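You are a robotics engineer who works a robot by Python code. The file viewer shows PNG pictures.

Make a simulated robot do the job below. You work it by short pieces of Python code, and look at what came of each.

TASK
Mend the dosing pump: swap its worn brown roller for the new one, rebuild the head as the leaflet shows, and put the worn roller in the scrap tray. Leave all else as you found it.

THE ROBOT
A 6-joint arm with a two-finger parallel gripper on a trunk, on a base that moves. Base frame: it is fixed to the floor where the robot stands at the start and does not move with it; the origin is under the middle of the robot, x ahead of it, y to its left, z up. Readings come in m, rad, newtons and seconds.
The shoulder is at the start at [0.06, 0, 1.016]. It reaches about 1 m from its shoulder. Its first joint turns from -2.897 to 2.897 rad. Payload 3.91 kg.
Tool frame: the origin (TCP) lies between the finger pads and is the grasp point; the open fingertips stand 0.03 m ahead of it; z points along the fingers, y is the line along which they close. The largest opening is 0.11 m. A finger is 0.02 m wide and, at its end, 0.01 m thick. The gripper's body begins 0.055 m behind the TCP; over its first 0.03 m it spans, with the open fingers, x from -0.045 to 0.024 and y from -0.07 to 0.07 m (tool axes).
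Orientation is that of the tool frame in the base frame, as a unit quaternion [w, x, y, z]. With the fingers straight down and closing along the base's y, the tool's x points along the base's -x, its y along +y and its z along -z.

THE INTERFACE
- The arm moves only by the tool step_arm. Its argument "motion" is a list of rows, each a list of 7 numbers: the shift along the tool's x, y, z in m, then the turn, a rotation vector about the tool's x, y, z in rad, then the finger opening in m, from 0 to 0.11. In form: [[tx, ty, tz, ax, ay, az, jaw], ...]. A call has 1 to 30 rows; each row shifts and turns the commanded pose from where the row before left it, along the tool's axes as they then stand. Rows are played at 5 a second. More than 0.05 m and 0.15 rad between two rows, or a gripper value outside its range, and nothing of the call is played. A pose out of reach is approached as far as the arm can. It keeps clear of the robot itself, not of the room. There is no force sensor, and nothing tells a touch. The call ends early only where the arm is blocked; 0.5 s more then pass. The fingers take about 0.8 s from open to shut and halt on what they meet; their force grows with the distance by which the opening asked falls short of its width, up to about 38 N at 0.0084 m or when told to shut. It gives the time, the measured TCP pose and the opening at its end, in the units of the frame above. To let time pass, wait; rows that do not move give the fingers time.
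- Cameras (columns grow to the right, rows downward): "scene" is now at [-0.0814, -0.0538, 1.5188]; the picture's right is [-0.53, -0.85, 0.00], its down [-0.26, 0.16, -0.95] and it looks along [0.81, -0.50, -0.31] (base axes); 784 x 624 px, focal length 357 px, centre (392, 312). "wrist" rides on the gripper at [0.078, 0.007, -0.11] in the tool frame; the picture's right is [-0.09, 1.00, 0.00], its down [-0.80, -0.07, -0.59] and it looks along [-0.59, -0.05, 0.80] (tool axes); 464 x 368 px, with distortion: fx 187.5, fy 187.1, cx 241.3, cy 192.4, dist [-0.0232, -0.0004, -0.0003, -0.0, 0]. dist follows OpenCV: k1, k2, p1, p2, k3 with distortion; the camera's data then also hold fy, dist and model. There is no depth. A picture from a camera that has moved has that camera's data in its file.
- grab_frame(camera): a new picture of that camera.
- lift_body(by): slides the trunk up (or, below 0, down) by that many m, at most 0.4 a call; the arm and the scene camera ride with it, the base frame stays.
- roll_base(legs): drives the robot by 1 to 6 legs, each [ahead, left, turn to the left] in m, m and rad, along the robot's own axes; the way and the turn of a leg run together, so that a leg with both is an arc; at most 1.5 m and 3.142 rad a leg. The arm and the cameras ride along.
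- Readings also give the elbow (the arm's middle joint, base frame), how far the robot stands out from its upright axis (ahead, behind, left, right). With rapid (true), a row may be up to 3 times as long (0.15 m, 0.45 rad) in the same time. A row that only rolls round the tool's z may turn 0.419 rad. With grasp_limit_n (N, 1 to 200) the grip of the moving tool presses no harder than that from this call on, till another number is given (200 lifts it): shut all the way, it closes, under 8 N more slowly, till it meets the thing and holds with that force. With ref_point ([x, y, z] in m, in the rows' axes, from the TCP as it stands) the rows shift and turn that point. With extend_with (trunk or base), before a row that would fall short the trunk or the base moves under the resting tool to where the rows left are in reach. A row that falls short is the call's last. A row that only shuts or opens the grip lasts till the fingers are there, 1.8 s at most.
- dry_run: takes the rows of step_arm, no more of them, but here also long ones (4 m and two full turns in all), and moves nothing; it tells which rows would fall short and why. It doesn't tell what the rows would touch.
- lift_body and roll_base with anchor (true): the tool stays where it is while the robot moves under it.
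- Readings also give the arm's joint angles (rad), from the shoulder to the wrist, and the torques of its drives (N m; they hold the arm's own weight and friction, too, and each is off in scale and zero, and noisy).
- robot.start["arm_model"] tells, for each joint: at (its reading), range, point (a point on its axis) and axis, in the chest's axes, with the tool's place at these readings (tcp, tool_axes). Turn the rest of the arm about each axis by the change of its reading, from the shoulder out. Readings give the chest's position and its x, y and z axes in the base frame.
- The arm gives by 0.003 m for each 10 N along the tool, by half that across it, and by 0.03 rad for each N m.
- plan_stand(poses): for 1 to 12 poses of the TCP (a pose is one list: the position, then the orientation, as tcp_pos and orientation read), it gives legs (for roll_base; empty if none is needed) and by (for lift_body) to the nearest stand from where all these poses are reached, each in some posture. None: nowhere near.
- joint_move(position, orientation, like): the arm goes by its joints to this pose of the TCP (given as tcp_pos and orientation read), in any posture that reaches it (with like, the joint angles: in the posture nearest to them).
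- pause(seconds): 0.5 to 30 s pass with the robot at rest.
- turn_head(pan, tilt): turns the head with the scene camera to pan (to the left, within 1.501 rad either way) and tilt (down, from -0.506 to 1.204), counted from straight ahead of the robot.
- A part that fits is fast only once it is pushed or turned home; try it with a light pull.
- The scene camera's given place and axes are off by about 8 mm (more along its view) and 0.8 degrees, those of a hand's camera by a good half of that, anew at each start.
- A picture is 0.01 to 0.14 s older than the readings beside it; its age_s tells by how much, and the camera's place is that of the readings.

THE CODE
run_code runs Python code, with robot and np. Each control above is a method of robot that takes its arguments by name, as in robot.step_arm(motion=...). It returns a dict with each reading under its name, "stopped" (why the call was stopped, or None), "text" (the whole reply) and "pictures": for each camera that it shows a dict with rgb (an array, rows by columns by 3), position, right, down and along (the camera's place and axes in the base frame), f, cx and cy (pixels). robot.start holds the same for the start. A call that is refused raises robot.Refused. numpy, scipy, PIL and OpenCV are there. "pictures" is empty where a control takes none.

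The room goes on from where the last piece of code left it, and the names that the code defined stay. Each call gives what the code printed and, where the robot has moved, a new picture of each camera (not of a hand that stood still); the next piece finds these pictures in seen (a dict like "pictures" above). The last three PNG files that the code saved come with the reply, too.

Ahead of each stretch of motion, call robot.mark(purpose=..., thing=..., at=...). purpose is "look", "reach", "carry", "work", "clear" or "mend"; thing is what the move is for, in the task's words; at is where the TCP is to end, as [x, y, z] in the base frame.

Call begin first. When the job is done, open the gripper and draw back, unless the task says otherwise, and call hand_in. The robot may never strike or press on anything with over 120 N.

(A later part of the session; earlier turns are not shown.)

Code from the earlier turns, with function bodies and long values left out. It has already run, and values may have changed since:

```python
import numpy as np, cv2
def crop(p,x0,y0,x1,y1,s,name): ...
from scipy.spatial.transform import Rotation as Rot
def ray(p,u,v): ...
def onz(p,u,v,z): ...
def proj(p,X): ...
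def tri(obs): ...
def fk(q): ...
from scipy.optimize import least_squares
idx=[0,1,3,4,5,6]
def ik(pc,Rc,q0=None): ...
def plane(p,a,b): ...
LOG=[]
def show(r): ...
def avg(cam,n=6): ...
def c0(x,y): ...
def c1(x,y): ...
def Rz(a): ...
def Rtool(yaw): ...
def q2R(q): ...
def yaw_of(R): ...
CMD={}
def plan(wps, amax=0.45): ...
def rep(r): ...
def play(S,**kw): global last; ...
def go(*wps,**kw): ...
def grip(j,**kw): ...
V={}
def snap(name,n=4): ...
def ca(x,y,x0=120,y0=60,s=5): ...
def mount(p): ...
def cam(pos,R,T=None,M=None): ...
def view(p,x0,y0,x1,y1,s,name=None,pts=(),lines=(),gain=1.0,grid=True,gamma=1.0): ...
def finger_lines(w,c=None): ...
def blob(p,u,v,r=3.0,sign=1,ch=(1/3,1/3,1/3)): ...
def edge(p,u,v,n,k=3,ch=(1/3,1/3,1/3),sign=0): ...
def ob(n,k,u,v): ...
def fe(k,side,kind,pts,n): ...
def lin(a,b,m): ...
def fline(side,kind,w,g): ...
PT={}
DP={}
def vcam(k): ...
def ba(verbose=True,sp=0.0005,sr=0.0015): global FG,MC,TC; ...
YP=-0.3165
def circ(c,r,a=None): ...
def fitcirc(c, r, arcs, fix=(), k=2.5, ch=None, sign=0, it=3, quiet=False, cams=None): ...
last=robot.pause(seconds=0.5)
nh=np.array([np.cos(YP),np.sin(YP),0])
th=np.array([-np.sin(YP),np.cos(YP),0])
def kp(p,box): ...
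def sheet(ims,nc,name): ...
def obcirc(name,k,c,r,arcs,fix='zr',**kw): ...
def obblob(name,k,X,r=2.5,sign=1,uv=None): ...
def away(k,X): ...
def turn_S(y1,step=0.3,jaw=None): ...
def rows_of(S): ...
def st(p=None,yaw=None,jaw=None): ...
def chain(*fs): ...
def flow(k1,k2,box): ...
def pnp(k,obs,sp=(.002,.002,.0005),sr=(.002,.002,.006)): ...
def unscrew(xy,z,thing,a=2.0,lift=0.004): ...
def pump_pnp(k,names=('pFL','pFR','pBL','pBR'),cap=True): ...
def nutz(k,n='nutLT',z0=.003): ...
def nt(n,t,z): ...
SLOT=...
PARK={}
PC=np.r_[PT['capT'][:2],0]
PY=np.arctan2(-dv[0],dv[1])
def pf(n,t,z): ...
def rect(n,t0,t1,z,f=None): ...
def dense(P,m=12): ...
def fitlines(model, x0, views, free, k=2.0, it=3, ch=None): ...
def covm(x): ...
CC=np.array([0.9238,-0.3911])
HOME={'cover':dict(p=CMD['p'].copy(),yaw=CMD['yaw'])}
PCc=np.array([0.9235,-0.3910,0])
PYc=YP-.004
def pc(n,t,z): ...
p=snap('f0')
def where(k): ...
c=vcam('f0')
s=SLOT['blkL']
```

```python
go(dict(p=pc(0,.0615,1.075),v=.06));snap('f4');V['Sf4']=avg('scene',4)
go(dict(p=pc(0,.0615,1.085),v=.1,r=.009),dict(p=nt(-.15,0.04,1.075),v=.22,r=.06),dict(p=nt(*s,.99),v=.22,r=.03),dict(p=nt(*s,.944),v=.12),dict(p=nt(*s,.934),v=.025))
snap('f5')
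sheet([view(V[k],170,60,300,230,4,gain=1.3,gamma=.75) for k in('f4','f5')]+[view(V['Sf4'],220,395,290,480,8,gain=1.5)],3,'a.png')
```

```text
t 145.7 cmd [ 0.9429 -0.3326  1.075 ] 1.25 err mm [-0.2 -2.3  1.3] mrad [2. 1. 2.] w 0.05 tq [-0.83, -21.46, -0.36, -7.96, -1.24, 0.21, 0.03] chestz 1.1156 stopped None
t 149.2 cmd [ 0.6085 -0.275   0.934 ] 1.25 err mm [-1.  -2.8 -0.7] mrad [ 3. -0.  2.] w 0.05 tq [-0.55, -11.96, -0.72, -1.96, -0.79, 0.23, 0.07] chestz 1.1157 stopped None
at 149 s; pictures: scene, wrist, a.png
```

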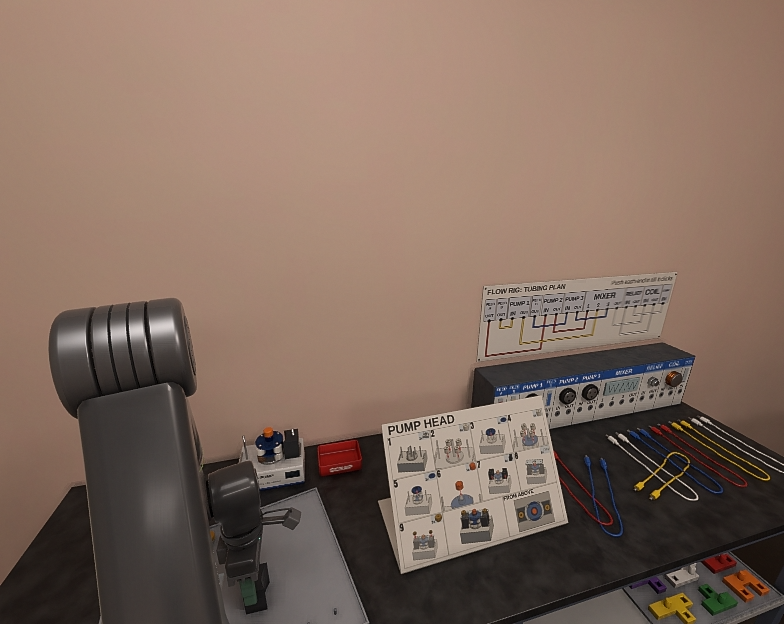

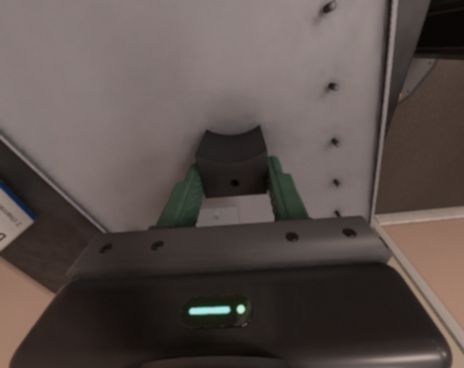

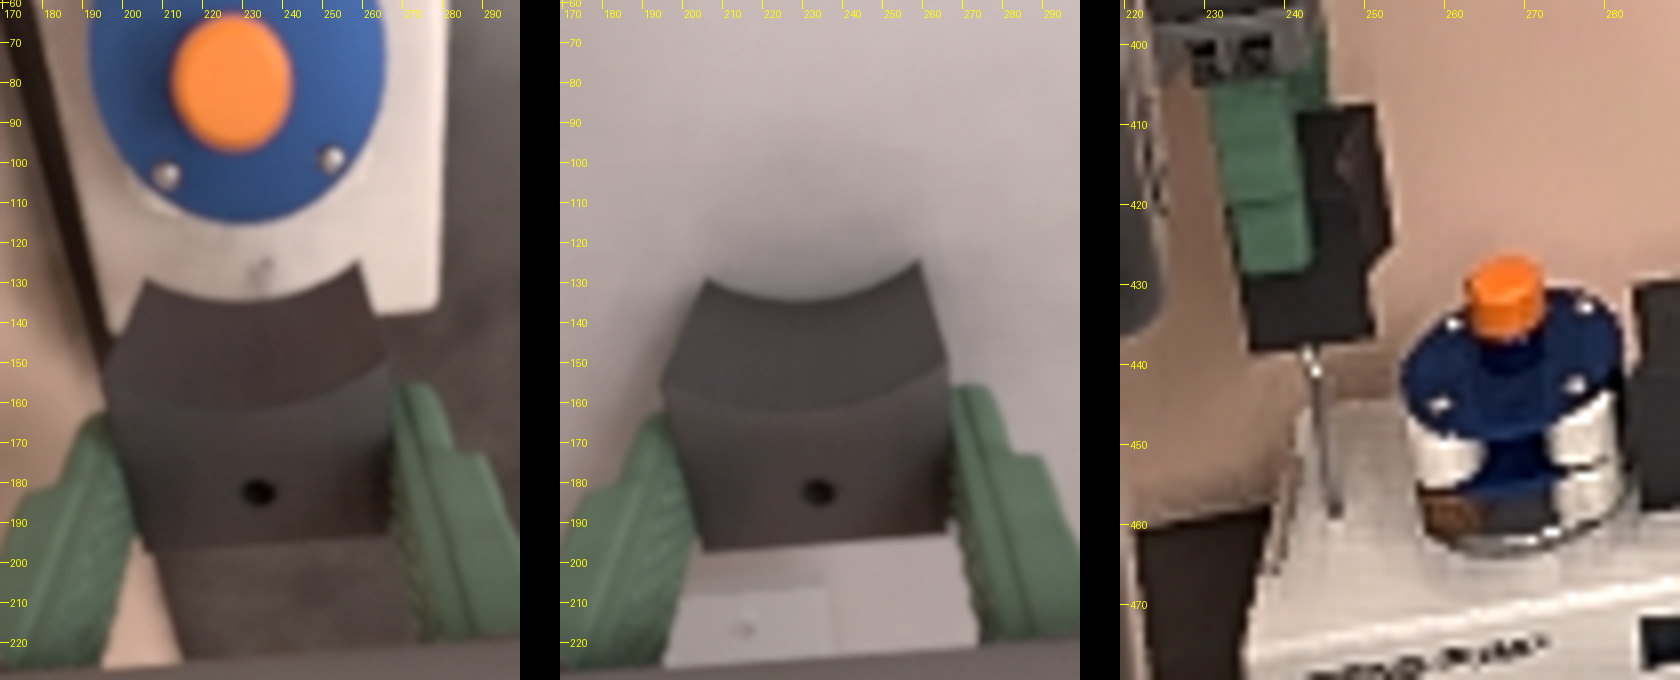

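```python
def jac(q):
    T=fk(q);J=np.zeros((6,7))
    for i in idx:
        d=np.zeros(7);d[i]=1e-5;T2=fk(np.array(q)+d);J[:3,i]=(T2[:3,3]-T[:3,3])/1e-5;J[3:,i]=Rot.from_matrix(T2[:3,:3]@T[:3,:3].T).as_rotvec()/1e-5
    return J
def feat(q): a=q[1];b=q[1]+q[3];return np.array([np.sin(a),np.cos(a),np.sin(b),np.cos(b),1])
def fitgrav():
    global GW
    L=[l for l in LOG if l['jaw']>0.02]+[l for l in LOG if l.get('free')]
    A=np.array([feat(l['r']['joint angles']) for l in L]+[feat(robot.start['joint angles'])]);Y=np.array([l['r']['joint torques'] for l in L]+[robot.start['joint torques']])
    GW=np.zeros((5,7));GW[4]=np.median(Y,0)
    for j,cols in((1,[0,1,2,3,4]),(3,[2,3,4])):
        GW[:,j]=0;GW[cols,j]=least_squares(lambda w:np.r_[A[:,cols]@w-Y[:,j],.02*w[-1]],np.zeros(len(cols)),loss='soft_l1',f_scale=.3).x
    print('grav sd',np.round((A@GW-Y).std(0),2),len(L))
def force(r):
    q=r['joint angles'];e=np.array(r['joint torques'])-feat(q)@GW;J=jac(q)[:3];js=[0,1,3,4,5];w=1/np.array([.5,.45,.35,.15,.15])
    return np.linalg.lstsq(-(J.T[js])*w[:,None],e[js]*w,rcond=None)[0]   # force on the hand, N
fitgrav()
for l in LOG[-34:]: print(l['r']['clock'],l['p'],l['jaw'],np.round(force(l['r']),1))
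def rep(r):
    e=np.array(r['tcp_pos'])-CMD['p'];a=Rot.from_matrix(q2R(r['orientation'])@CMD['R'].T).as_rotvec()
    LOG.append(dict(p=CMD['p'].copy(),yaw=CMD['yaw'],jaw=CMD['jaw'],r={k:v for k,v in r.items() if k not in('pictures','text')}))
    print('t',r['clock'],'cmd',CMD['p'],round(CMD['yaw'],3),'err mm',np.round(e*1e3,1),'mrad',np.round(a*1e3,0),'w',r['width'],'F',np.round(force(r),1),'j7',r['joint torques'][6],'chestz',r['chest position'][2],r['stopped'] or '')
```

```text
grav sd [0.46 0.31 0.24 0.3  0.17 0.06 0.03] 25
71.1 [ 0.9433 -0.3323  1.028 ] 0.0 [-0.2  0.9 -0.7]
76.6 [ 0.7913 -0.1507  0.914 ] 0.0 [-0.4 -0.3  0.2]
78.3 [ 0.7913 -0.1507  0.9   ] 0.0 [ 0.7 -1.3  3.7]
79.3 [ 0.7913 -0.1507  0.9   ] 0.04 [ 0.5  0.  -0.7]
84.4 [ 0.9035 -0.4521  1.042 ] 0.04 [ 0.1 -0.   0.5]
85.6 [ 0.9032 -0.4523  1.02  ] 0.037 [ 0.3 -0.1  0. ]
86.6 [ 0.9032 -0.4523  1.02  ] 0.0 [-1.8  2.  -1.9]
89.8 [ 0.9032 -0.4523  1.022 ] 0.0 [-0.9  7.4 -2.4]
93.0 [ 0.9032 -0.4523  1.0206] 0.036 [0.1 0.5 0.4]
93.9 [ 0.9032 -0.4523  1.0206] 0.0 [-0.4  1.5 -0.3]
97.1 [ 0.9032 -0.4523  1.0236] 0.0 [ 0.6  7.3 -5.5]
100.3 [ 0.9032 -0.4523  1.0213] 0.036 [ 0.1  0.3 -0.2]
101.3 [ 0.9032 -0.4523  1.0213] 0.0 [ 0.7  3.6 -0. ]
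104.5 [ 0.9032 -0.4523  1.0243] 0.0 [ 1.7  6.6 -5.5]
107.9 [ 0.9032 -0.4523  1.0219] 0.036 [-0.4  0.2  0.4]
109.0 [ 0.9032 -0.4523  1.0219] 0.0 [-0.7  1.4 -0. ]
112.1 [ 0.9032 -0.4523  1.0249] 0.0 [-0.5  8.  -3.9]
115.5 [ 0.9032 -0.4514  1.0226] 0.036 [-0.8 -0.7 -0.3]
116.6 [ 0.9032 -0.4514  1.0226] 0.0 [0.1 0.8 0.5]
119.9 [ 0.9032 -0.4514  1.0266] 0.0 [-0.6  4.6  0.4]
124.2 [ 0.7869 -0.2124  0.899 ] 0.0 [-0.5  0.6  1.6]
125.0 [ 0.7869 -0.2124  0.899 ] 0.04 [-0.3 -0.4  0.1]
129.1 [ 0.9232 -0.3921  1.04  ] 0.072 [ 0.4 -0.1 -0.1]
130.2 [ 0.9238 -0.3911  1.0087] 0.068 [0.2 0.2 0.3]
131.5 [ 0.9238 -0.3911  1.0087] 0.0 [-0.5  0.7  0.5]
133.1 [ 0.9238 -0.3911  1.041 ] 0.0 [ 0.2  0.3 -0.8]
136.6 [ 0.6869 -0.1481  0.8932] 0.0 [-1.8 -1.3  4.3]
137.3 [ 0.6869 -0.1481  0.8952] 0.07 [ 1.  -3.2  0.4]
140.8 [ 0.9429 -0.3326  1.03  ] 0.066 [-0.6  0.5 -0.3]
142.0 [ 0.9429 -0.3326  0.99  ] 0.066 [-0.3  0.4  0.3]
143.1 [ 0.9429 -0.3326  0.99  ] 0.0 [ 0.7  0.7 -0.6]
144.0 [ 0.9429 -0.3326  0.998 ] 0.0 [-0.1  0.8 -0.3]
145.7 [ 0.9429 -0.3326  1.075 ] 0.0 [-0.1 -0.  -1.6]
149.2 [ 0.6085 -0.275   0.934 ] 0.0 [ 0.2 -1.6 -3.1]
at 149 s; pictures: none, as the robot has not moved
```

```python
def touch(dz=.002,nmax=4,df=2.0,f0=None):
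    f0=force(last)[2] if f0 is None else f0
    for i in range(nmax):
        if force(last)[2]>f0+df: return True
        play(chain(lambda:st(CMD['p']-[0,0,dz/2]),lambda:st(CMD['p']-[0,0,dz/2]),lambda:st()))
    return force(last)[2]>f0+df
print(touch());snap('f6');print(flow('f5','f6',(322,76,345,98)),flow('f5','f6',(225,174,244,192)))
```

```text
t 149.9 cmd [ 0.6085 -0.275   0.932 ] 1.25 err mm [-1.  -2.7  1.3] mrad [ 3. -0.  2.] w 0.05 F [ 1.1 -1.  -2. ] j7 0.11 chestz 1.1156 
t 150.6 cmd [ 0.6085 -0.275   0.93  ] 1.25 err mm [-1.  -2.8  3.3] mrad [ 3. -0.  2.] w 0.05 F [ 0.4 -1.6  3.1] j7 0.12 chestz 1.1157 
True
[-0.0636  0.0575] [-0.0264 -0.0117]
at 151 s; pictures: scene, wrist
```

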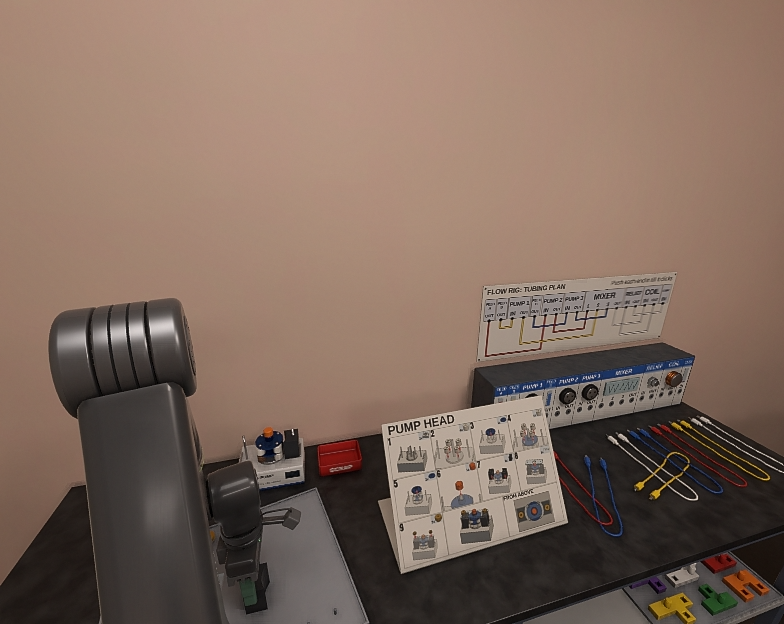

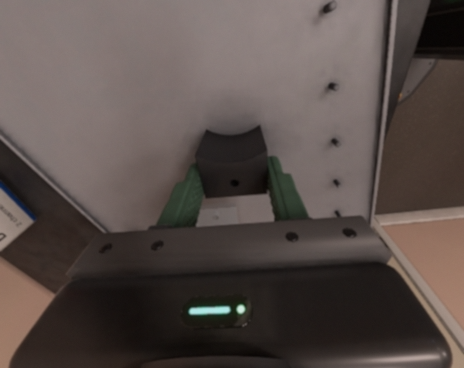

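```python
robot.mark(purpose='clear',thing='left black block',at=nt(*s,.98).tolist())
play(chain(lambda:st(nt(*s,.9338)),lambda:st(jaw=.066)));snap('park_blkL');PARK['blkL']=dict(p=CMD['p'].copy(),yaw=CMD['yaw'])
robot.mark(purpose='reach',thing='right black block',at=pc(0,-.0615,.99).tolist())
go(dict(p=nt(*s,.99),v=.15,r=.03),dict(p=nt(-.10,-.04,1.06),v=.22,r=.05),dict(p=pc(0,-.0615,1.06),v=.2,r=.02),dict(p=pc(0,-.0615,1.025),v=.08))
p=snap('g0');fitgrav()
for k,t in(('g0',-.0625),('f0',.0625)):
    DP.pop(k,None);a=away(k,pf(0,t,0));x=fitcirc(pf(0,t,.998)+[0,.0015,0],.003,{k:[(a-70,a+70)]},fix='zr',k=2);print(k,(x[:3]-V[k]['mp'])@np.array([nh,th,[0,0,1]]).T)
view(p,170,100,300,230,7,'a.png',gain=1.3,gamma=.75)
sheet([view(V[k],170,100,300,230,4,gain=1.3,gamma=.75) for k in('f6','park_blkL')],2,'b.png')
```

```text
t 151.5 cmd [ 0.6085 -0.275   0.9338] 1.25 err mm [-0.2 -3.4 -0.8] mrad [ 3. -0.  2.] w 0.0659 F [-1.  -2.4 -3.1] j7 0.14 chestz 1.1155 
t 155.0 cmd [ 0.9041 -0.4494  1.025 ] 1.25 err mm [-1.3 -1.6 -0.2] mrad [3. 2. 2.] w 0.0659 F [-0.   0.1  0.3] j7 0.07 chestz 1.1142 
grav sd [0.44 0.34 0.24 0.33 0.17 0.06 0.03] 27
circle [ 0.902  -0.4527  0.998   0.003 ] n 18 rms 0.05
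g0 [-0.0002 -0.0018 -0.0268]
circle [ 0.9436 -0.3333  0.998   0.003 ] n 18 rms 0.07
f0 [ 0.0003  0.0009 -0.0318]
at 155 s; pictures: scene, wrist, a.png, b.png
```

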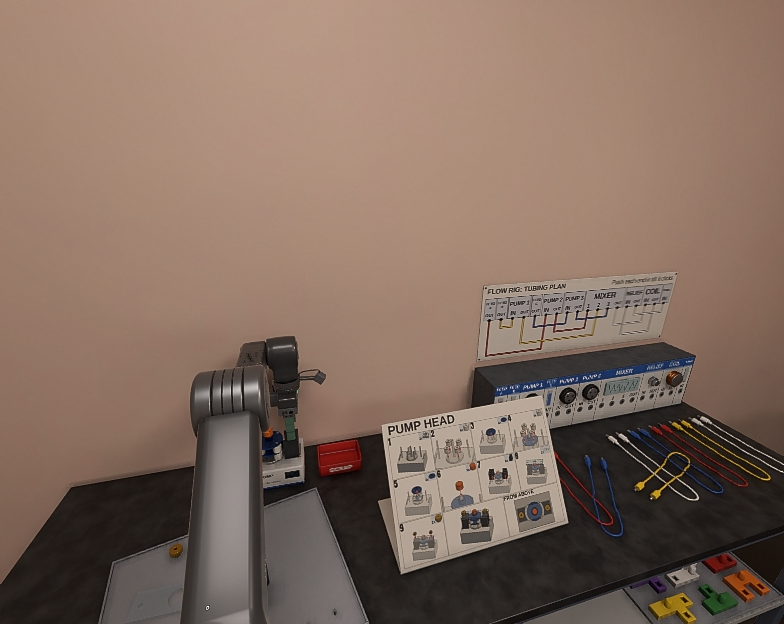

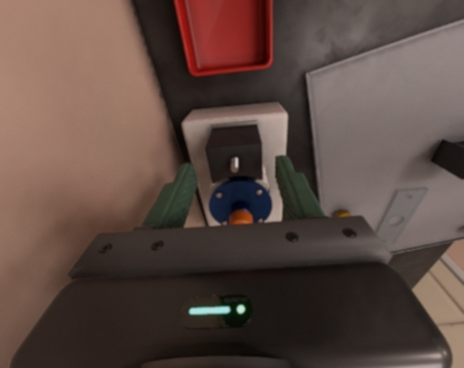

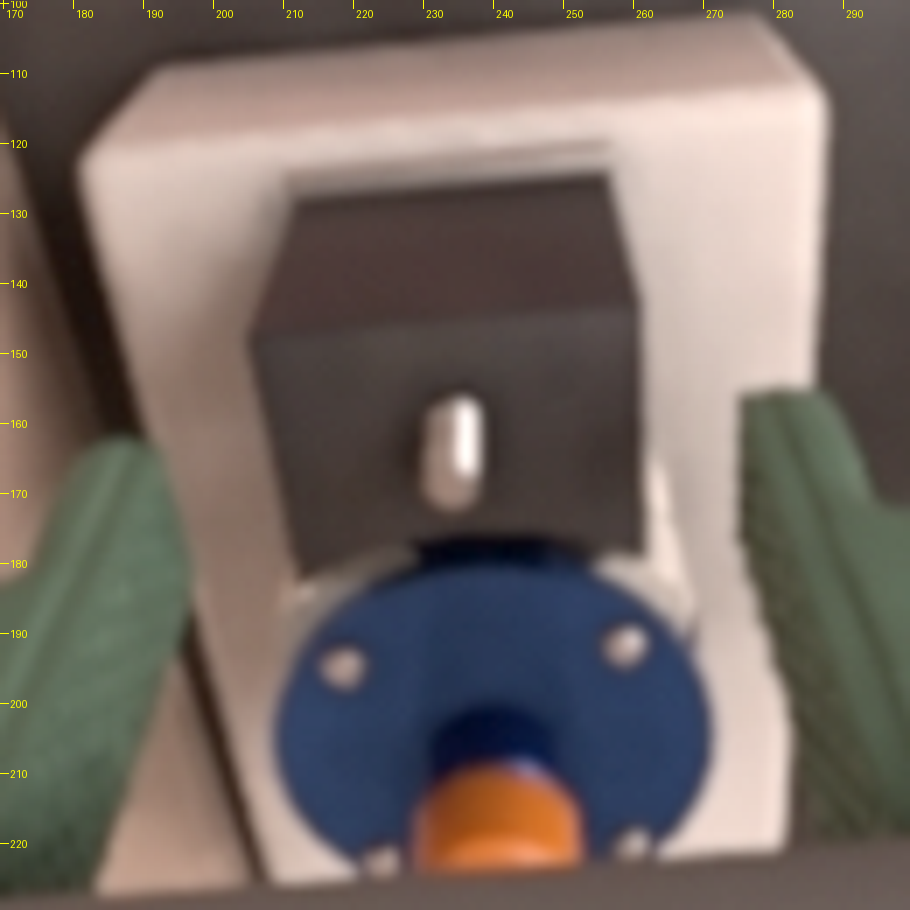

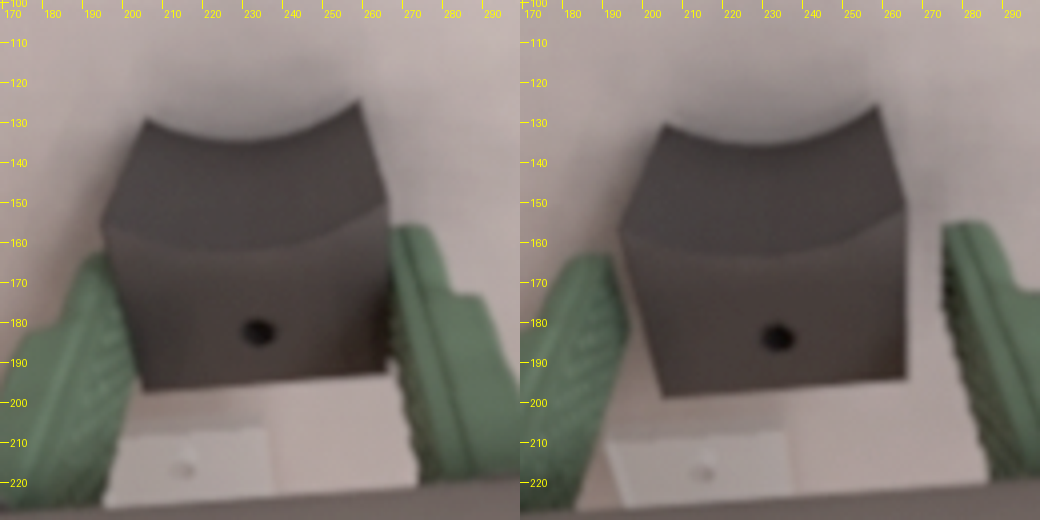

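```python
go(dict(p=pc(0,-.062,.99),v=.06));snap('g1')
grip(0.0,grasp_limit_n=25);snap('g2');HOME['blkR']=dict(p=CMD['p'].copy(),yaw=CMD['yaw'])
s=SLOT['blkR']
robot.mark(purpose='carry',thing='right black block',at=nt(*s,.934).tolist())
assert .047<last['width']<.053
go(dict(p=pc(0,-.062,1.0),v=.03),dict(p=pc(0,-.062,1.075),v=.06));snap('g4');V['Sg4']=avg('scene',4)
sheet([view(V[k],170,100,300,230,4,gain=1.3,gamma=.75) for k in('g1','g2','g4')],3,'a.png')
```

```text
t 156.2 cmd [ 0.904  -0.4498  0.99  ] 1.25 err mm [ 0.2 -1.4 -0.7] mrad [3. 2. 2.] w 0.0659 F [-0.2  0.1  0.5] j7 0.03 chestz 1.1142 
t 157.5 cmd [ 0.904  -0.4498  0.99  ] 1.25 err mm [ 0.3 -1.5 -0.9] mrad [ 3. -0.  2.] w 0.05 F [0.8 0.6 0.6] j7 0.08 chestz 1.1142 
t 159.8 cmd [ 0.904  -0.4498  1.075 ] 1.25 err mm [-1.2 -2.9 -1.3] mrad [ 3. -0.  2.] w 0.05 F [ 0.5  0.2 -0.8] j7 0.05 chestz 1.1142
at 160 s; pictures: scene, wrist, a.png
```

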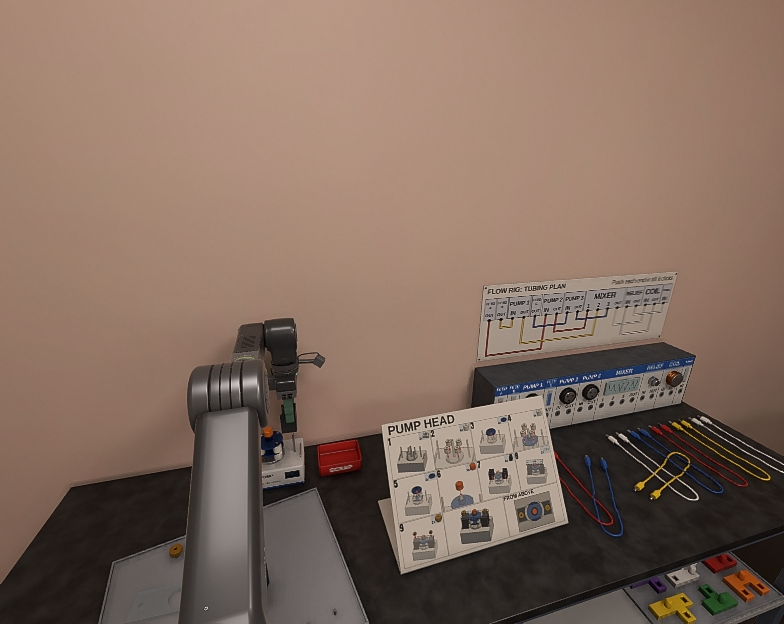

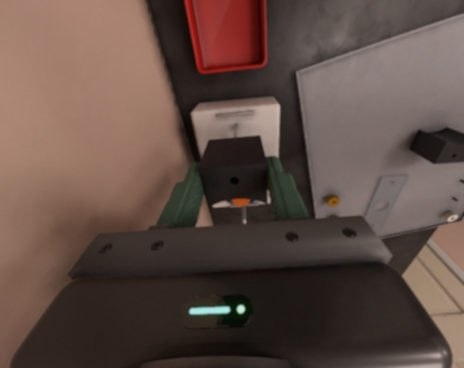

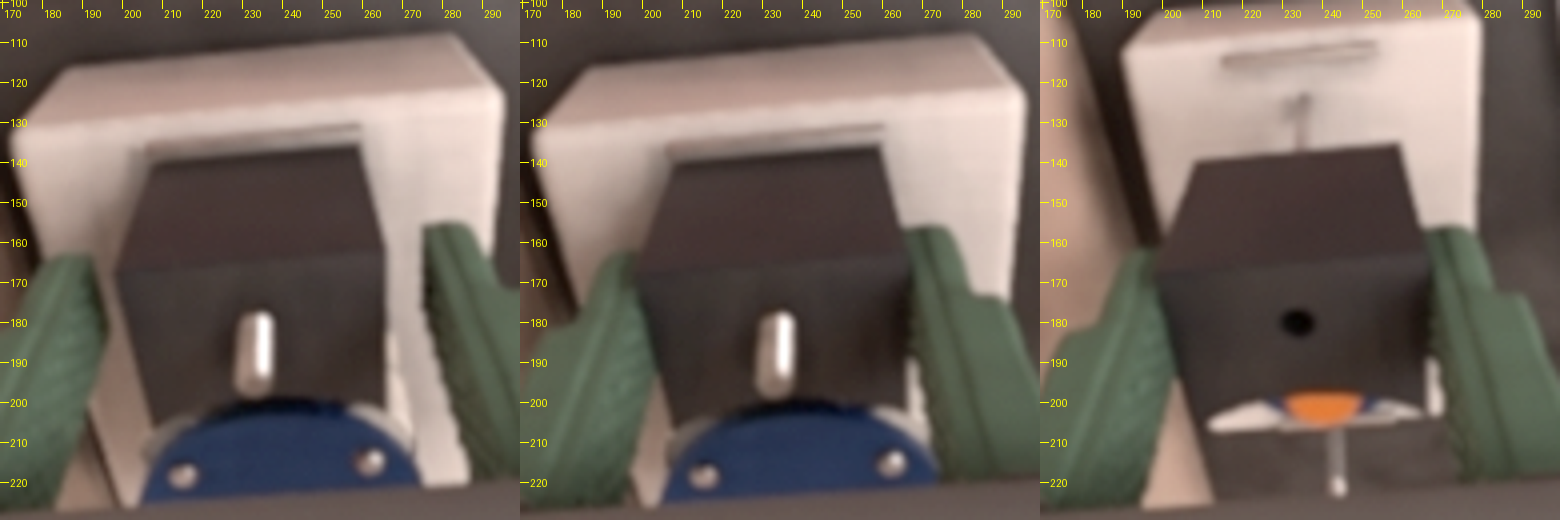

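```python
go(dict(p=pc(0,-.062,1.085),v=.1,r=.009),dict(p=nt(-.15,-0.07,1.075),v=.22,r=.06),dict(p=nt(*s,.99),v=.22,r=.03),dict(p=nt(*s,.944),v=.12),dict(p=nt(*s,.933),v=.025))
snap('g5')
robot.mark(purpose='clear',thing='right black block',at=nt(*s,.98).tolist())
grip(.066);snap('park_blkR');PARK['blkR']=dict(p=CMD['p'].copy(),yaw=CMD['yaw'])
print(flow('g5','park_blkR',(225,172,244,190)))
robot.mark(purpose='reach',thing='orange cap',at=pc(0,0,1.02).tolist())
go(dict(p=nt(*s,.99),v=.15,r=.03),dict(p=nt(-.11,-.02,1.06),yaw=YP+.35,jaw=.045,v=.22,r=.05),dict(p=pc(0,0,1.065),yaw=PYc,v=.2,r=.015),dict(p=pc(0,0,1.045),v=.08))
p=snap('h0');view(p,140,70,330,220,7,'a.png',gain=1.3,gamma=.8)
V['Sh0']=avg('scene',6);view(V['Sh0'],230,410,310,480,14,'b.png',gain=1.6)
```

```text
t 163.3 cmd [ 0.5852 -0.3621  0.933 ] 1.25 err mm [-0.  -2.   0.1] mrad [0. 0. 2.] w 0.05 F [-0.8 -4.1  2. ] j7 0.03 chestz 1.1148 
t 164.1 cmd [ 0.5852 -0.3621  0.933 ] 1.25 err mm [ 0.2 -2.  -1. ] mrad [2. 1. 2.] w 0.0661 F [-0.3 -1.8 -1. ] j7 0.06 chestz 1.1146 
[0.0602 1.1362]
t 168.1 cmd [ 0.9235 -0.391   1.045 ] -0.321 err mm [-0.8 -2.  -0.5] mrad [4. 1. 3.] w 0.0448 F [ 0.  -0.2  0.9] j7 0.05 chestz 1.1134
at 168 s; pictures: scene, wrist, a.png, b.png
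```

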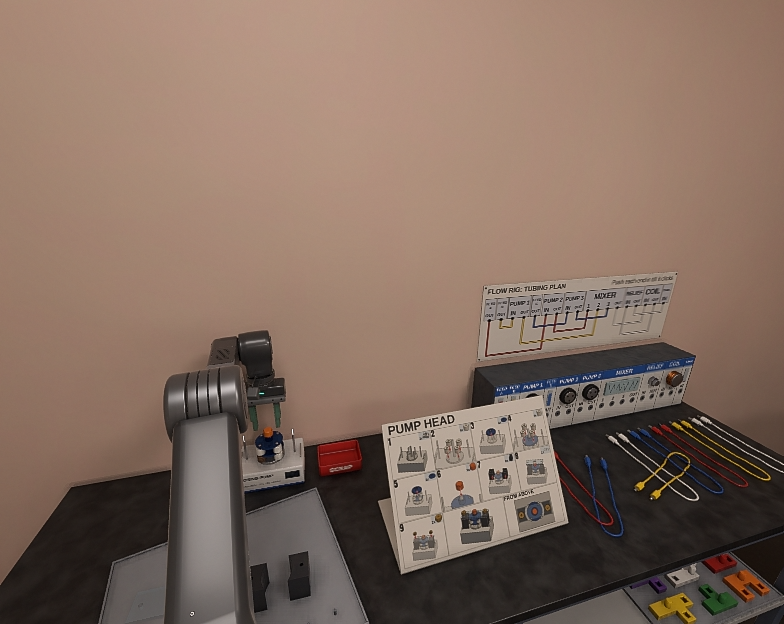

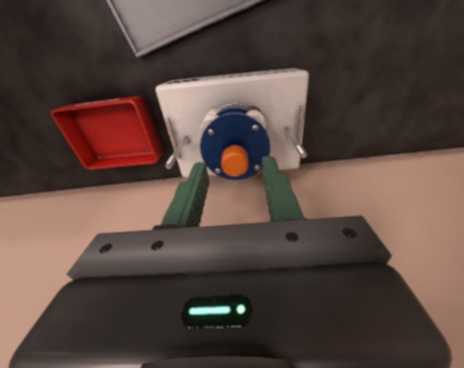

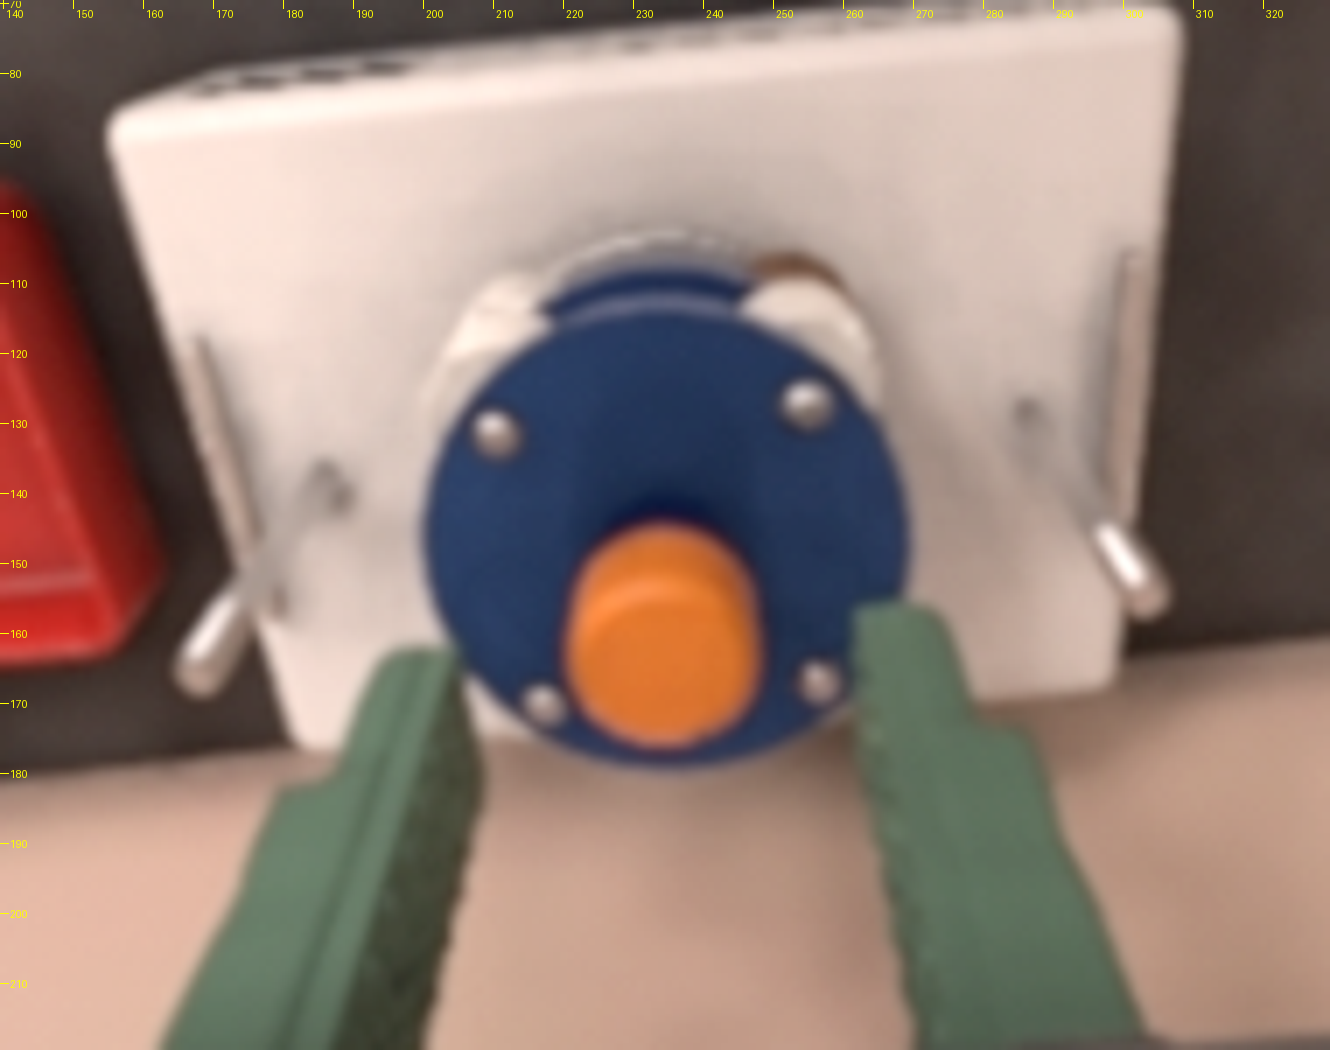

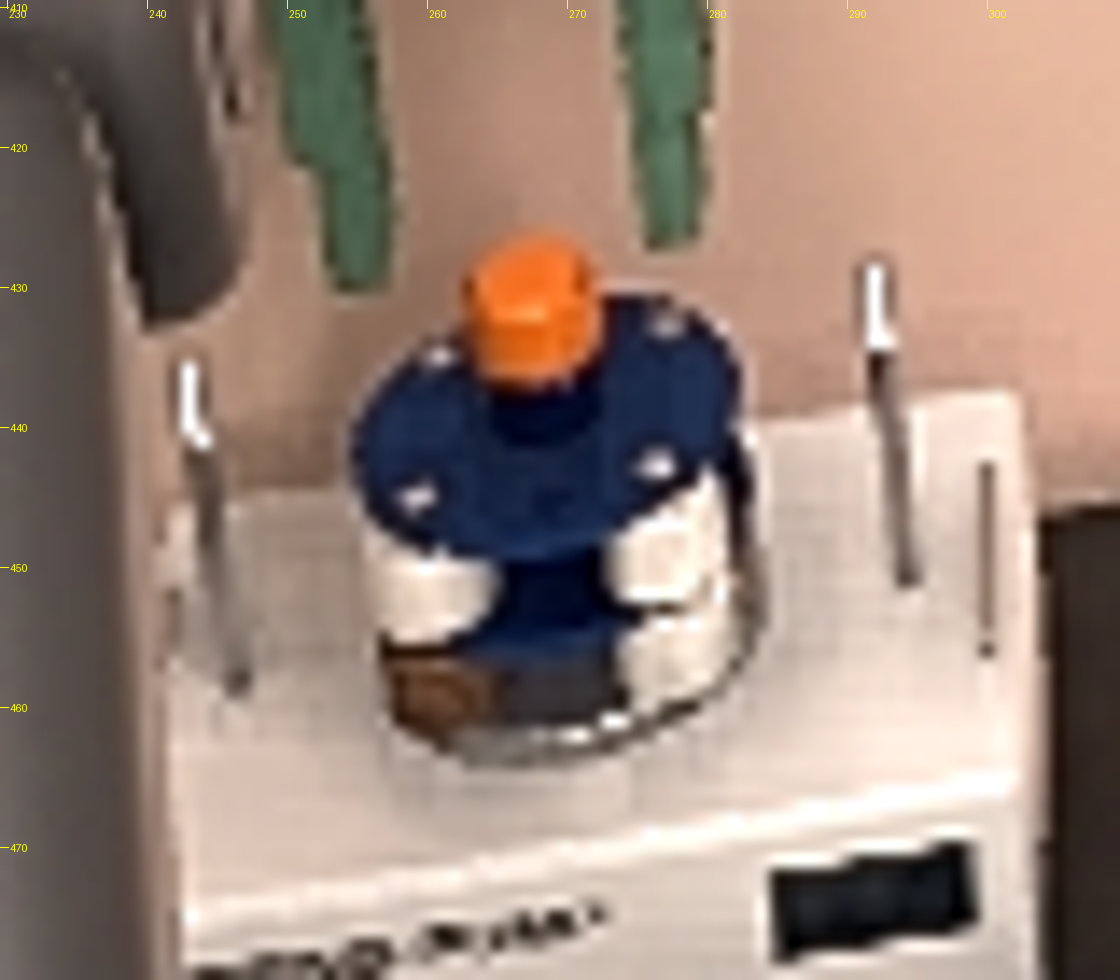

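```python
NT=np.array([nh,th,[0,0,1]])
def rel(k,X): return (np.array(X)[:3]-V[k]['mp'])@NT.T
k='h0';sh=np.array([.0003,.0012,0])
x=fitcirc(PT['capT']+sh,.0116,{k:[(-85,85)]},fix='z');print('cap',rel(k,x))
xb=fitcirc([x[0],x[1],.989],x[3],{k:[(130,230)]},fix='xyr')
d=fitcirc(pf(0,0,.9753)+sh,.0357,{k:[(-30,30),(70,115),(245,290)]},fix='z');print('disc',rel(k,d))
d2=fitcirc([d[0],d[1],.971],d[3],{k:[(160,200)]},fix='xyr',k=1.5)
pins={}
for n,(a,b) in dict(FL=(-1,1),FR=(-1,-1),BL=(1,1),BR=(1,-1)).items():
    X=pf(.0212*a,.0212*b,.977)+sh;q=fitcirc(X,.003,{k:[(0,359)]},fix='z',k=2,ch=(1,0,0),sign=-1);pins[n]=q;print(n,rel(k,q)-rel(k,d))
c=vcam(k);view(V[k],185,95,285,190,11,'a.png',lines=[proj(c,circ(q[:3],q[3])) for q in[x,xb,d,d2,*pins.values()]],gain=1.3,gamma=.8)
```

```text
circle [ 0.9231 -0.3933  1.0053  0.0119] n 22 rms 0.15
cap [ 0.0005 -0.0002 -0.0392]
circle [ 0.9231 -0.3933  0.9897  0.0119] n 13 rms 0.05
circle [ 0.9228 -0.3931  0.9753  0.0351] n 20 rms 0.39
disc [ 0.0001 -0.0001 -0.0692]
circle [ 0.9228 -0.3931  0.9664  0.0351] n 6 rms 0.46
circle [ 0.909  -0.3662  0.977   0.0027] n 45 rms 0.18
FL [-0.0215  0.0213  0.0017]
circle [ 0.8957 -0.4061  0.977   0.0025] n 45 rms 0.16
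FR [-0.0217 -0.0207  0.0017]
circle [ 0.9489 -0.3796  0.977   0.0027] n 45 rms 0.24
BL [0.0206 0.0209 0.0017]
circle [ 0.9353 -0.4195  0.977   0.0025] n 45 rms 0.33
BR [ 0.0201 -0.0212  0.0017]
at 168 s; pictures: a.png
```

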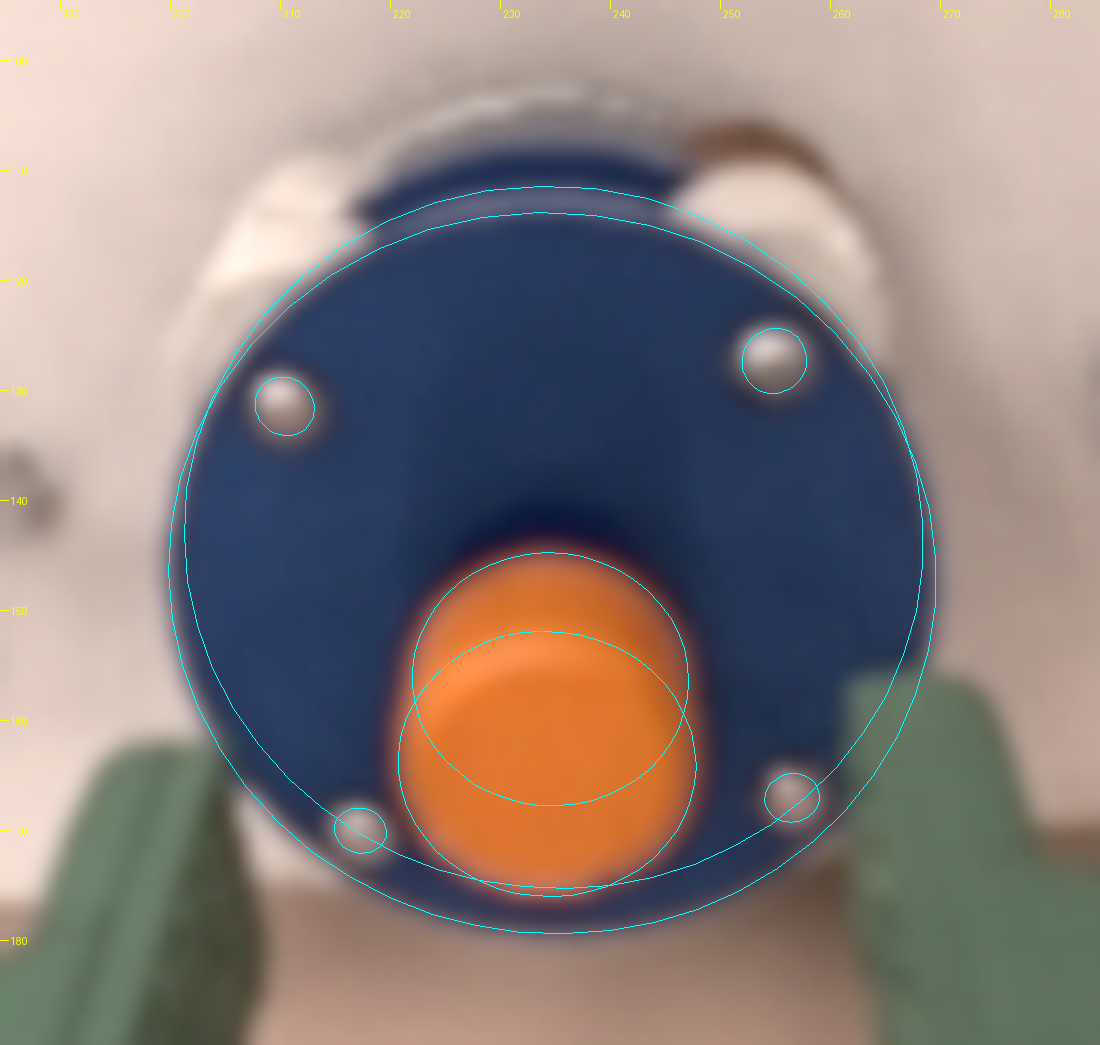

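```python
go(dict(p=pc(0.0003,0,1.0215),jaw=.038,v=.05));snap('h1')
grip(0.0,grasp_limit_n=35);snap('h2');HOME['cap']=dict(p=CMD['p'].copy(),yaw=CMD['yaw'])
robot.mark(purpose='work',thing='orange cap',at=pc(0,0,1.028).tolist())
go(dict(p=pc(0.0003,0,1.028),v=.015));snap('h3')
print('cap',flow('h2','h3',(222,158,247,190)),'pin',flow('h2','h3',(250,126,266,142)))
sheet([view(V[k],185,100,285,200,5,gain=1.3,gamma=.75) for k in('h1','h2','h3')],3,'a.png')
```

```text
t 169.1 cmd [ 0.9238 -0.3911  1.0215] -0.321 err mm [-1.  -1.1 -0.4] mrad [-0. -2.  3.] w 0.0391 F [ 0.1  0.1 -0.3] j7 0.03 chestz 1.1134 
t 169.8 cmd [ 0.9238 -0.3911  1.0215] -0.321 err mm [-1.9 -2.1 -0.4] mrad [ 2. -2.  3.] w 0.0223 F [-0.6 -1.8  0.5] j7 0.04 chestz 1.1134 
t 170.7 cmd [ 0.9238 -0.3911  1.028 ] -0.321 err mm [-0.7 -2.1  0.9] mrad [-0. -2.  3.] w 0.0223 F [-1.3  0.6  0.1] j7 0.05 chestz 1.1134 
cap [-0.0631 -0.2851] pin [-0.8735 -3.0614]
at 171 s; pictures: scene, wrist, a.png
```

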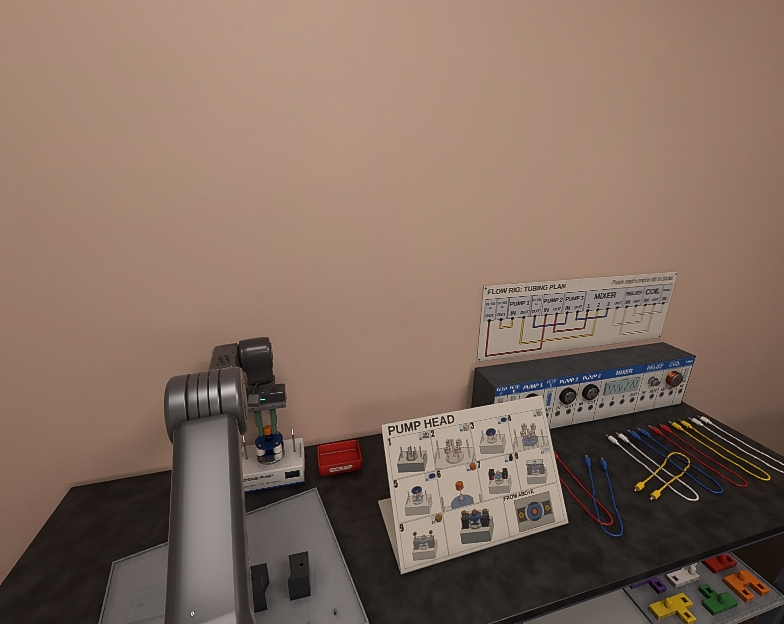

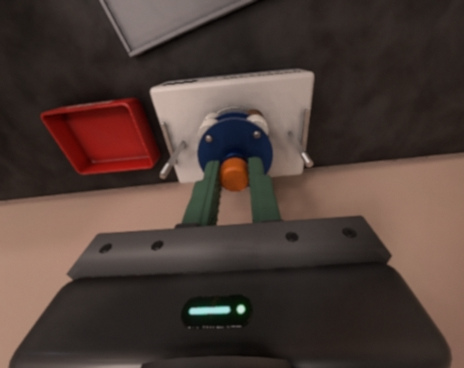

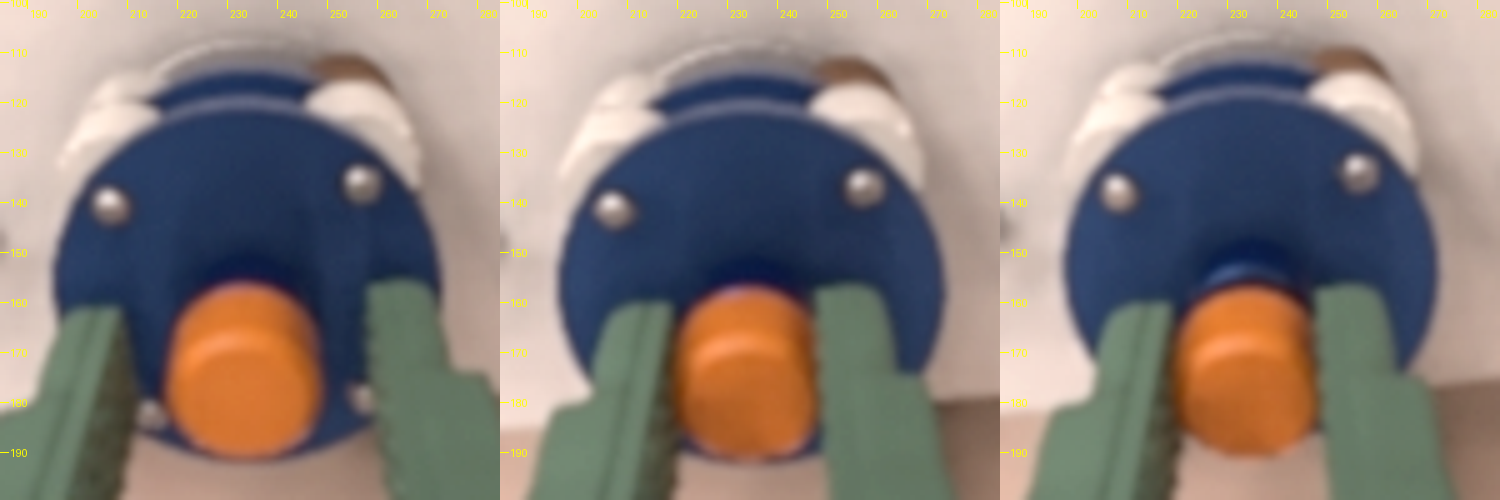

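```python
s=SLOT['cap']
robot.mark(purpose='carry',thing='orange cap',at=nt(*s,.8965).tolist())
go(dict(p=pc(0.0003,0,1.042),v=.04));snap('h4');V['Sh4']=avg('scene',4)
def carry_out(s,z,zs,yaw=None):
    p0=CMD['p'].copy();mid=(p0+nt(*s,0))/2;yaw=CMD['yaw'] if yaw is None else yaw
    return go(dict(p=[*p0[:2],zs],v=.1,r=.012),dict(p=[*(p0[:2]*.35+nt(*s,0)[:2]*.65),zs-.005],yaw=yaw,v=.22,r=.05),dict(p=nt(*s,z+.06),v=.2,r=.03),dict(p=nt(*s,z+.009),v=.12),dict(p=nt(*s,z),v=.025))
carry_out(s,.8962,1.058);snap('h5')
sheet([view(V[k],185,100,285,200,5,gain=1.3,gamma=.75) for k in('h4','h5')]+[view(V['Sh4'],245,410,295,460,10,gain=1.6)],3,'a.png')
```

```text
t 171.7 cmd [ 0.9238 -0.3911  1.042 ] -0.321 err mm [-0.9 -1.4 -0.2] mrad [ 2. -2.  3.] w 0.0223 F [ 0.1  0.6 -0. ] j7 0.04 chestz 1.1134 
t 175.0 cmd [ 0.7253 -0.2396  0.8962] -0.321 err mm [-0.4 -0.5 -1. ] mrad [-0. -2.  3.] w 0.0223 F [ 0.3 -1.2  0.4] j7 0.02 chestz 1.1157
at 175 s; pictures: scene, wrist, a.png
```

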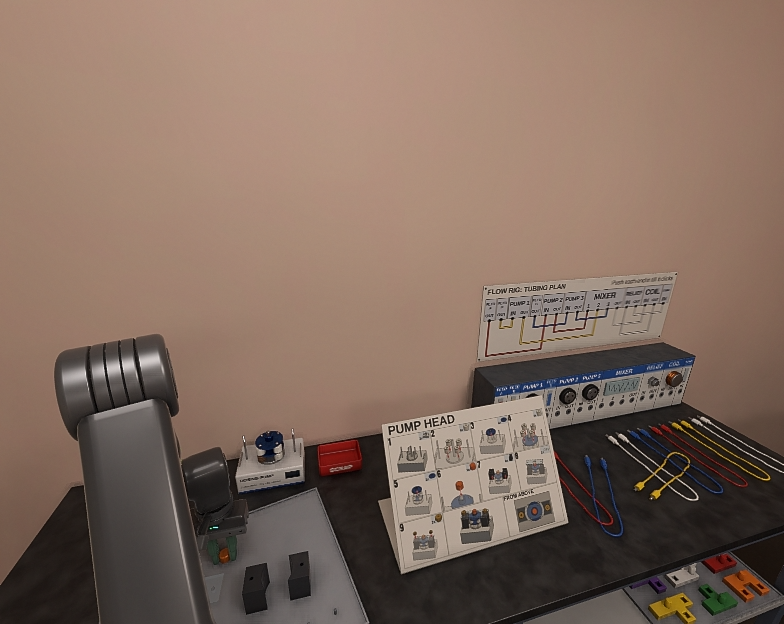

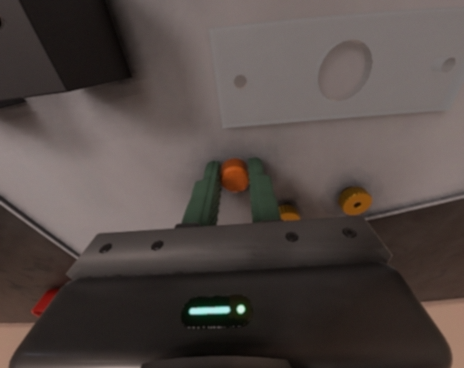

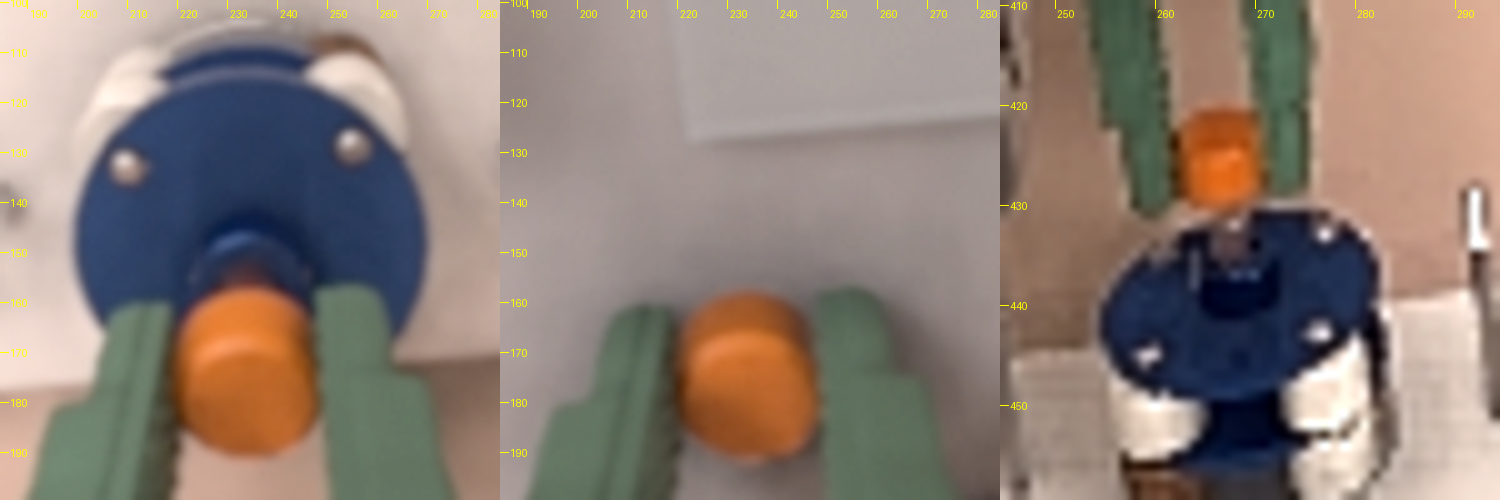

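```python
def release(name,thing,jaw):
    robot.mark(purpose='clear',thing=thing,at=(CMD['p']+[0,0,.05]).tolist())
    grip(jaw);snap('park_'+name);PARK[name]=dict(p=CMD['p'].copy(),yaw=CMD['yaw'])
def to_pump(n,t,z,yaw,jaw,zs=1.06):
    p0=CMD['p'].copy();g=pc(n,t,zs)
    return go(dict(p=p0+[0,0,.06],v=.15,r=.03),dict(p=[*(p0[:2]*.55+g[:2]*.45),zs-.005],yaw=CMD['yaw']*.3+yaw*.7,jaw=jaw,v=.22,r=.05),dict(p=g,yaw=yaw,v=.2,r=.015),dict(p=pc(n,t,z),v=.08))
release('cap','orange cap',.038)
robot.mark(purpose='reach',thing='top blue disc',at=pc(0,0,1.007).tolist())
to_pump(0,0,1.035,PYc,.038)
k='i0';p=snap(k)
d=fitcirc(pf(0,0,.9753)+sh,.0353,{k:[(-25,25),(100,130),(230,260)]},fix='z');print('disc',rel(k,d))
hb=fitcirc([d[0],d[1],.9895],.01,{k:[(0,359)]},fix='xy',k=3)
c=vcam(k);view(p,185,100,285,195,11,'a.png',lines=[proj(c,circ(q[:3],q[3])) for q in[d,hb]],gain=1.4,gamma=.7)
sheet([view(V[k],205,140,265,200,8,gain=1.3,gamma=.75) for k in('h5','park_cap')],2,'b.png')
```

```text
t 175.9 cmd [ 0.7253 -0.2396  0.8962] -0.321 err mm [-0.2 -0.8 -1.1] mrad [-0. -2.  1.] w 0.0386 F [-0.1 -1.5 -0.8] j7 0.07 chestz 1.1156 
t 179.2 cmd [ 0.9235 -0.391   1.035 ] -0.321 err mm [-1.9 -0.9 -0.4] mrad [ 2. -2.  3.] w 0.0386 F [-0.1  0.1  0.4] j7 0.06 chestz 1.1152 
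circle [ 0.922  -0.3918  0.9753  0.0351] n 15 rms 0.08
disc [ 0.0003  0.0002 -0.0593]
circle [ 0.922  -0.3918  0.9868  0.0106] n 45 rms 1.14
at 179 s; pictures: scene, wrist, a.png, b.png
```

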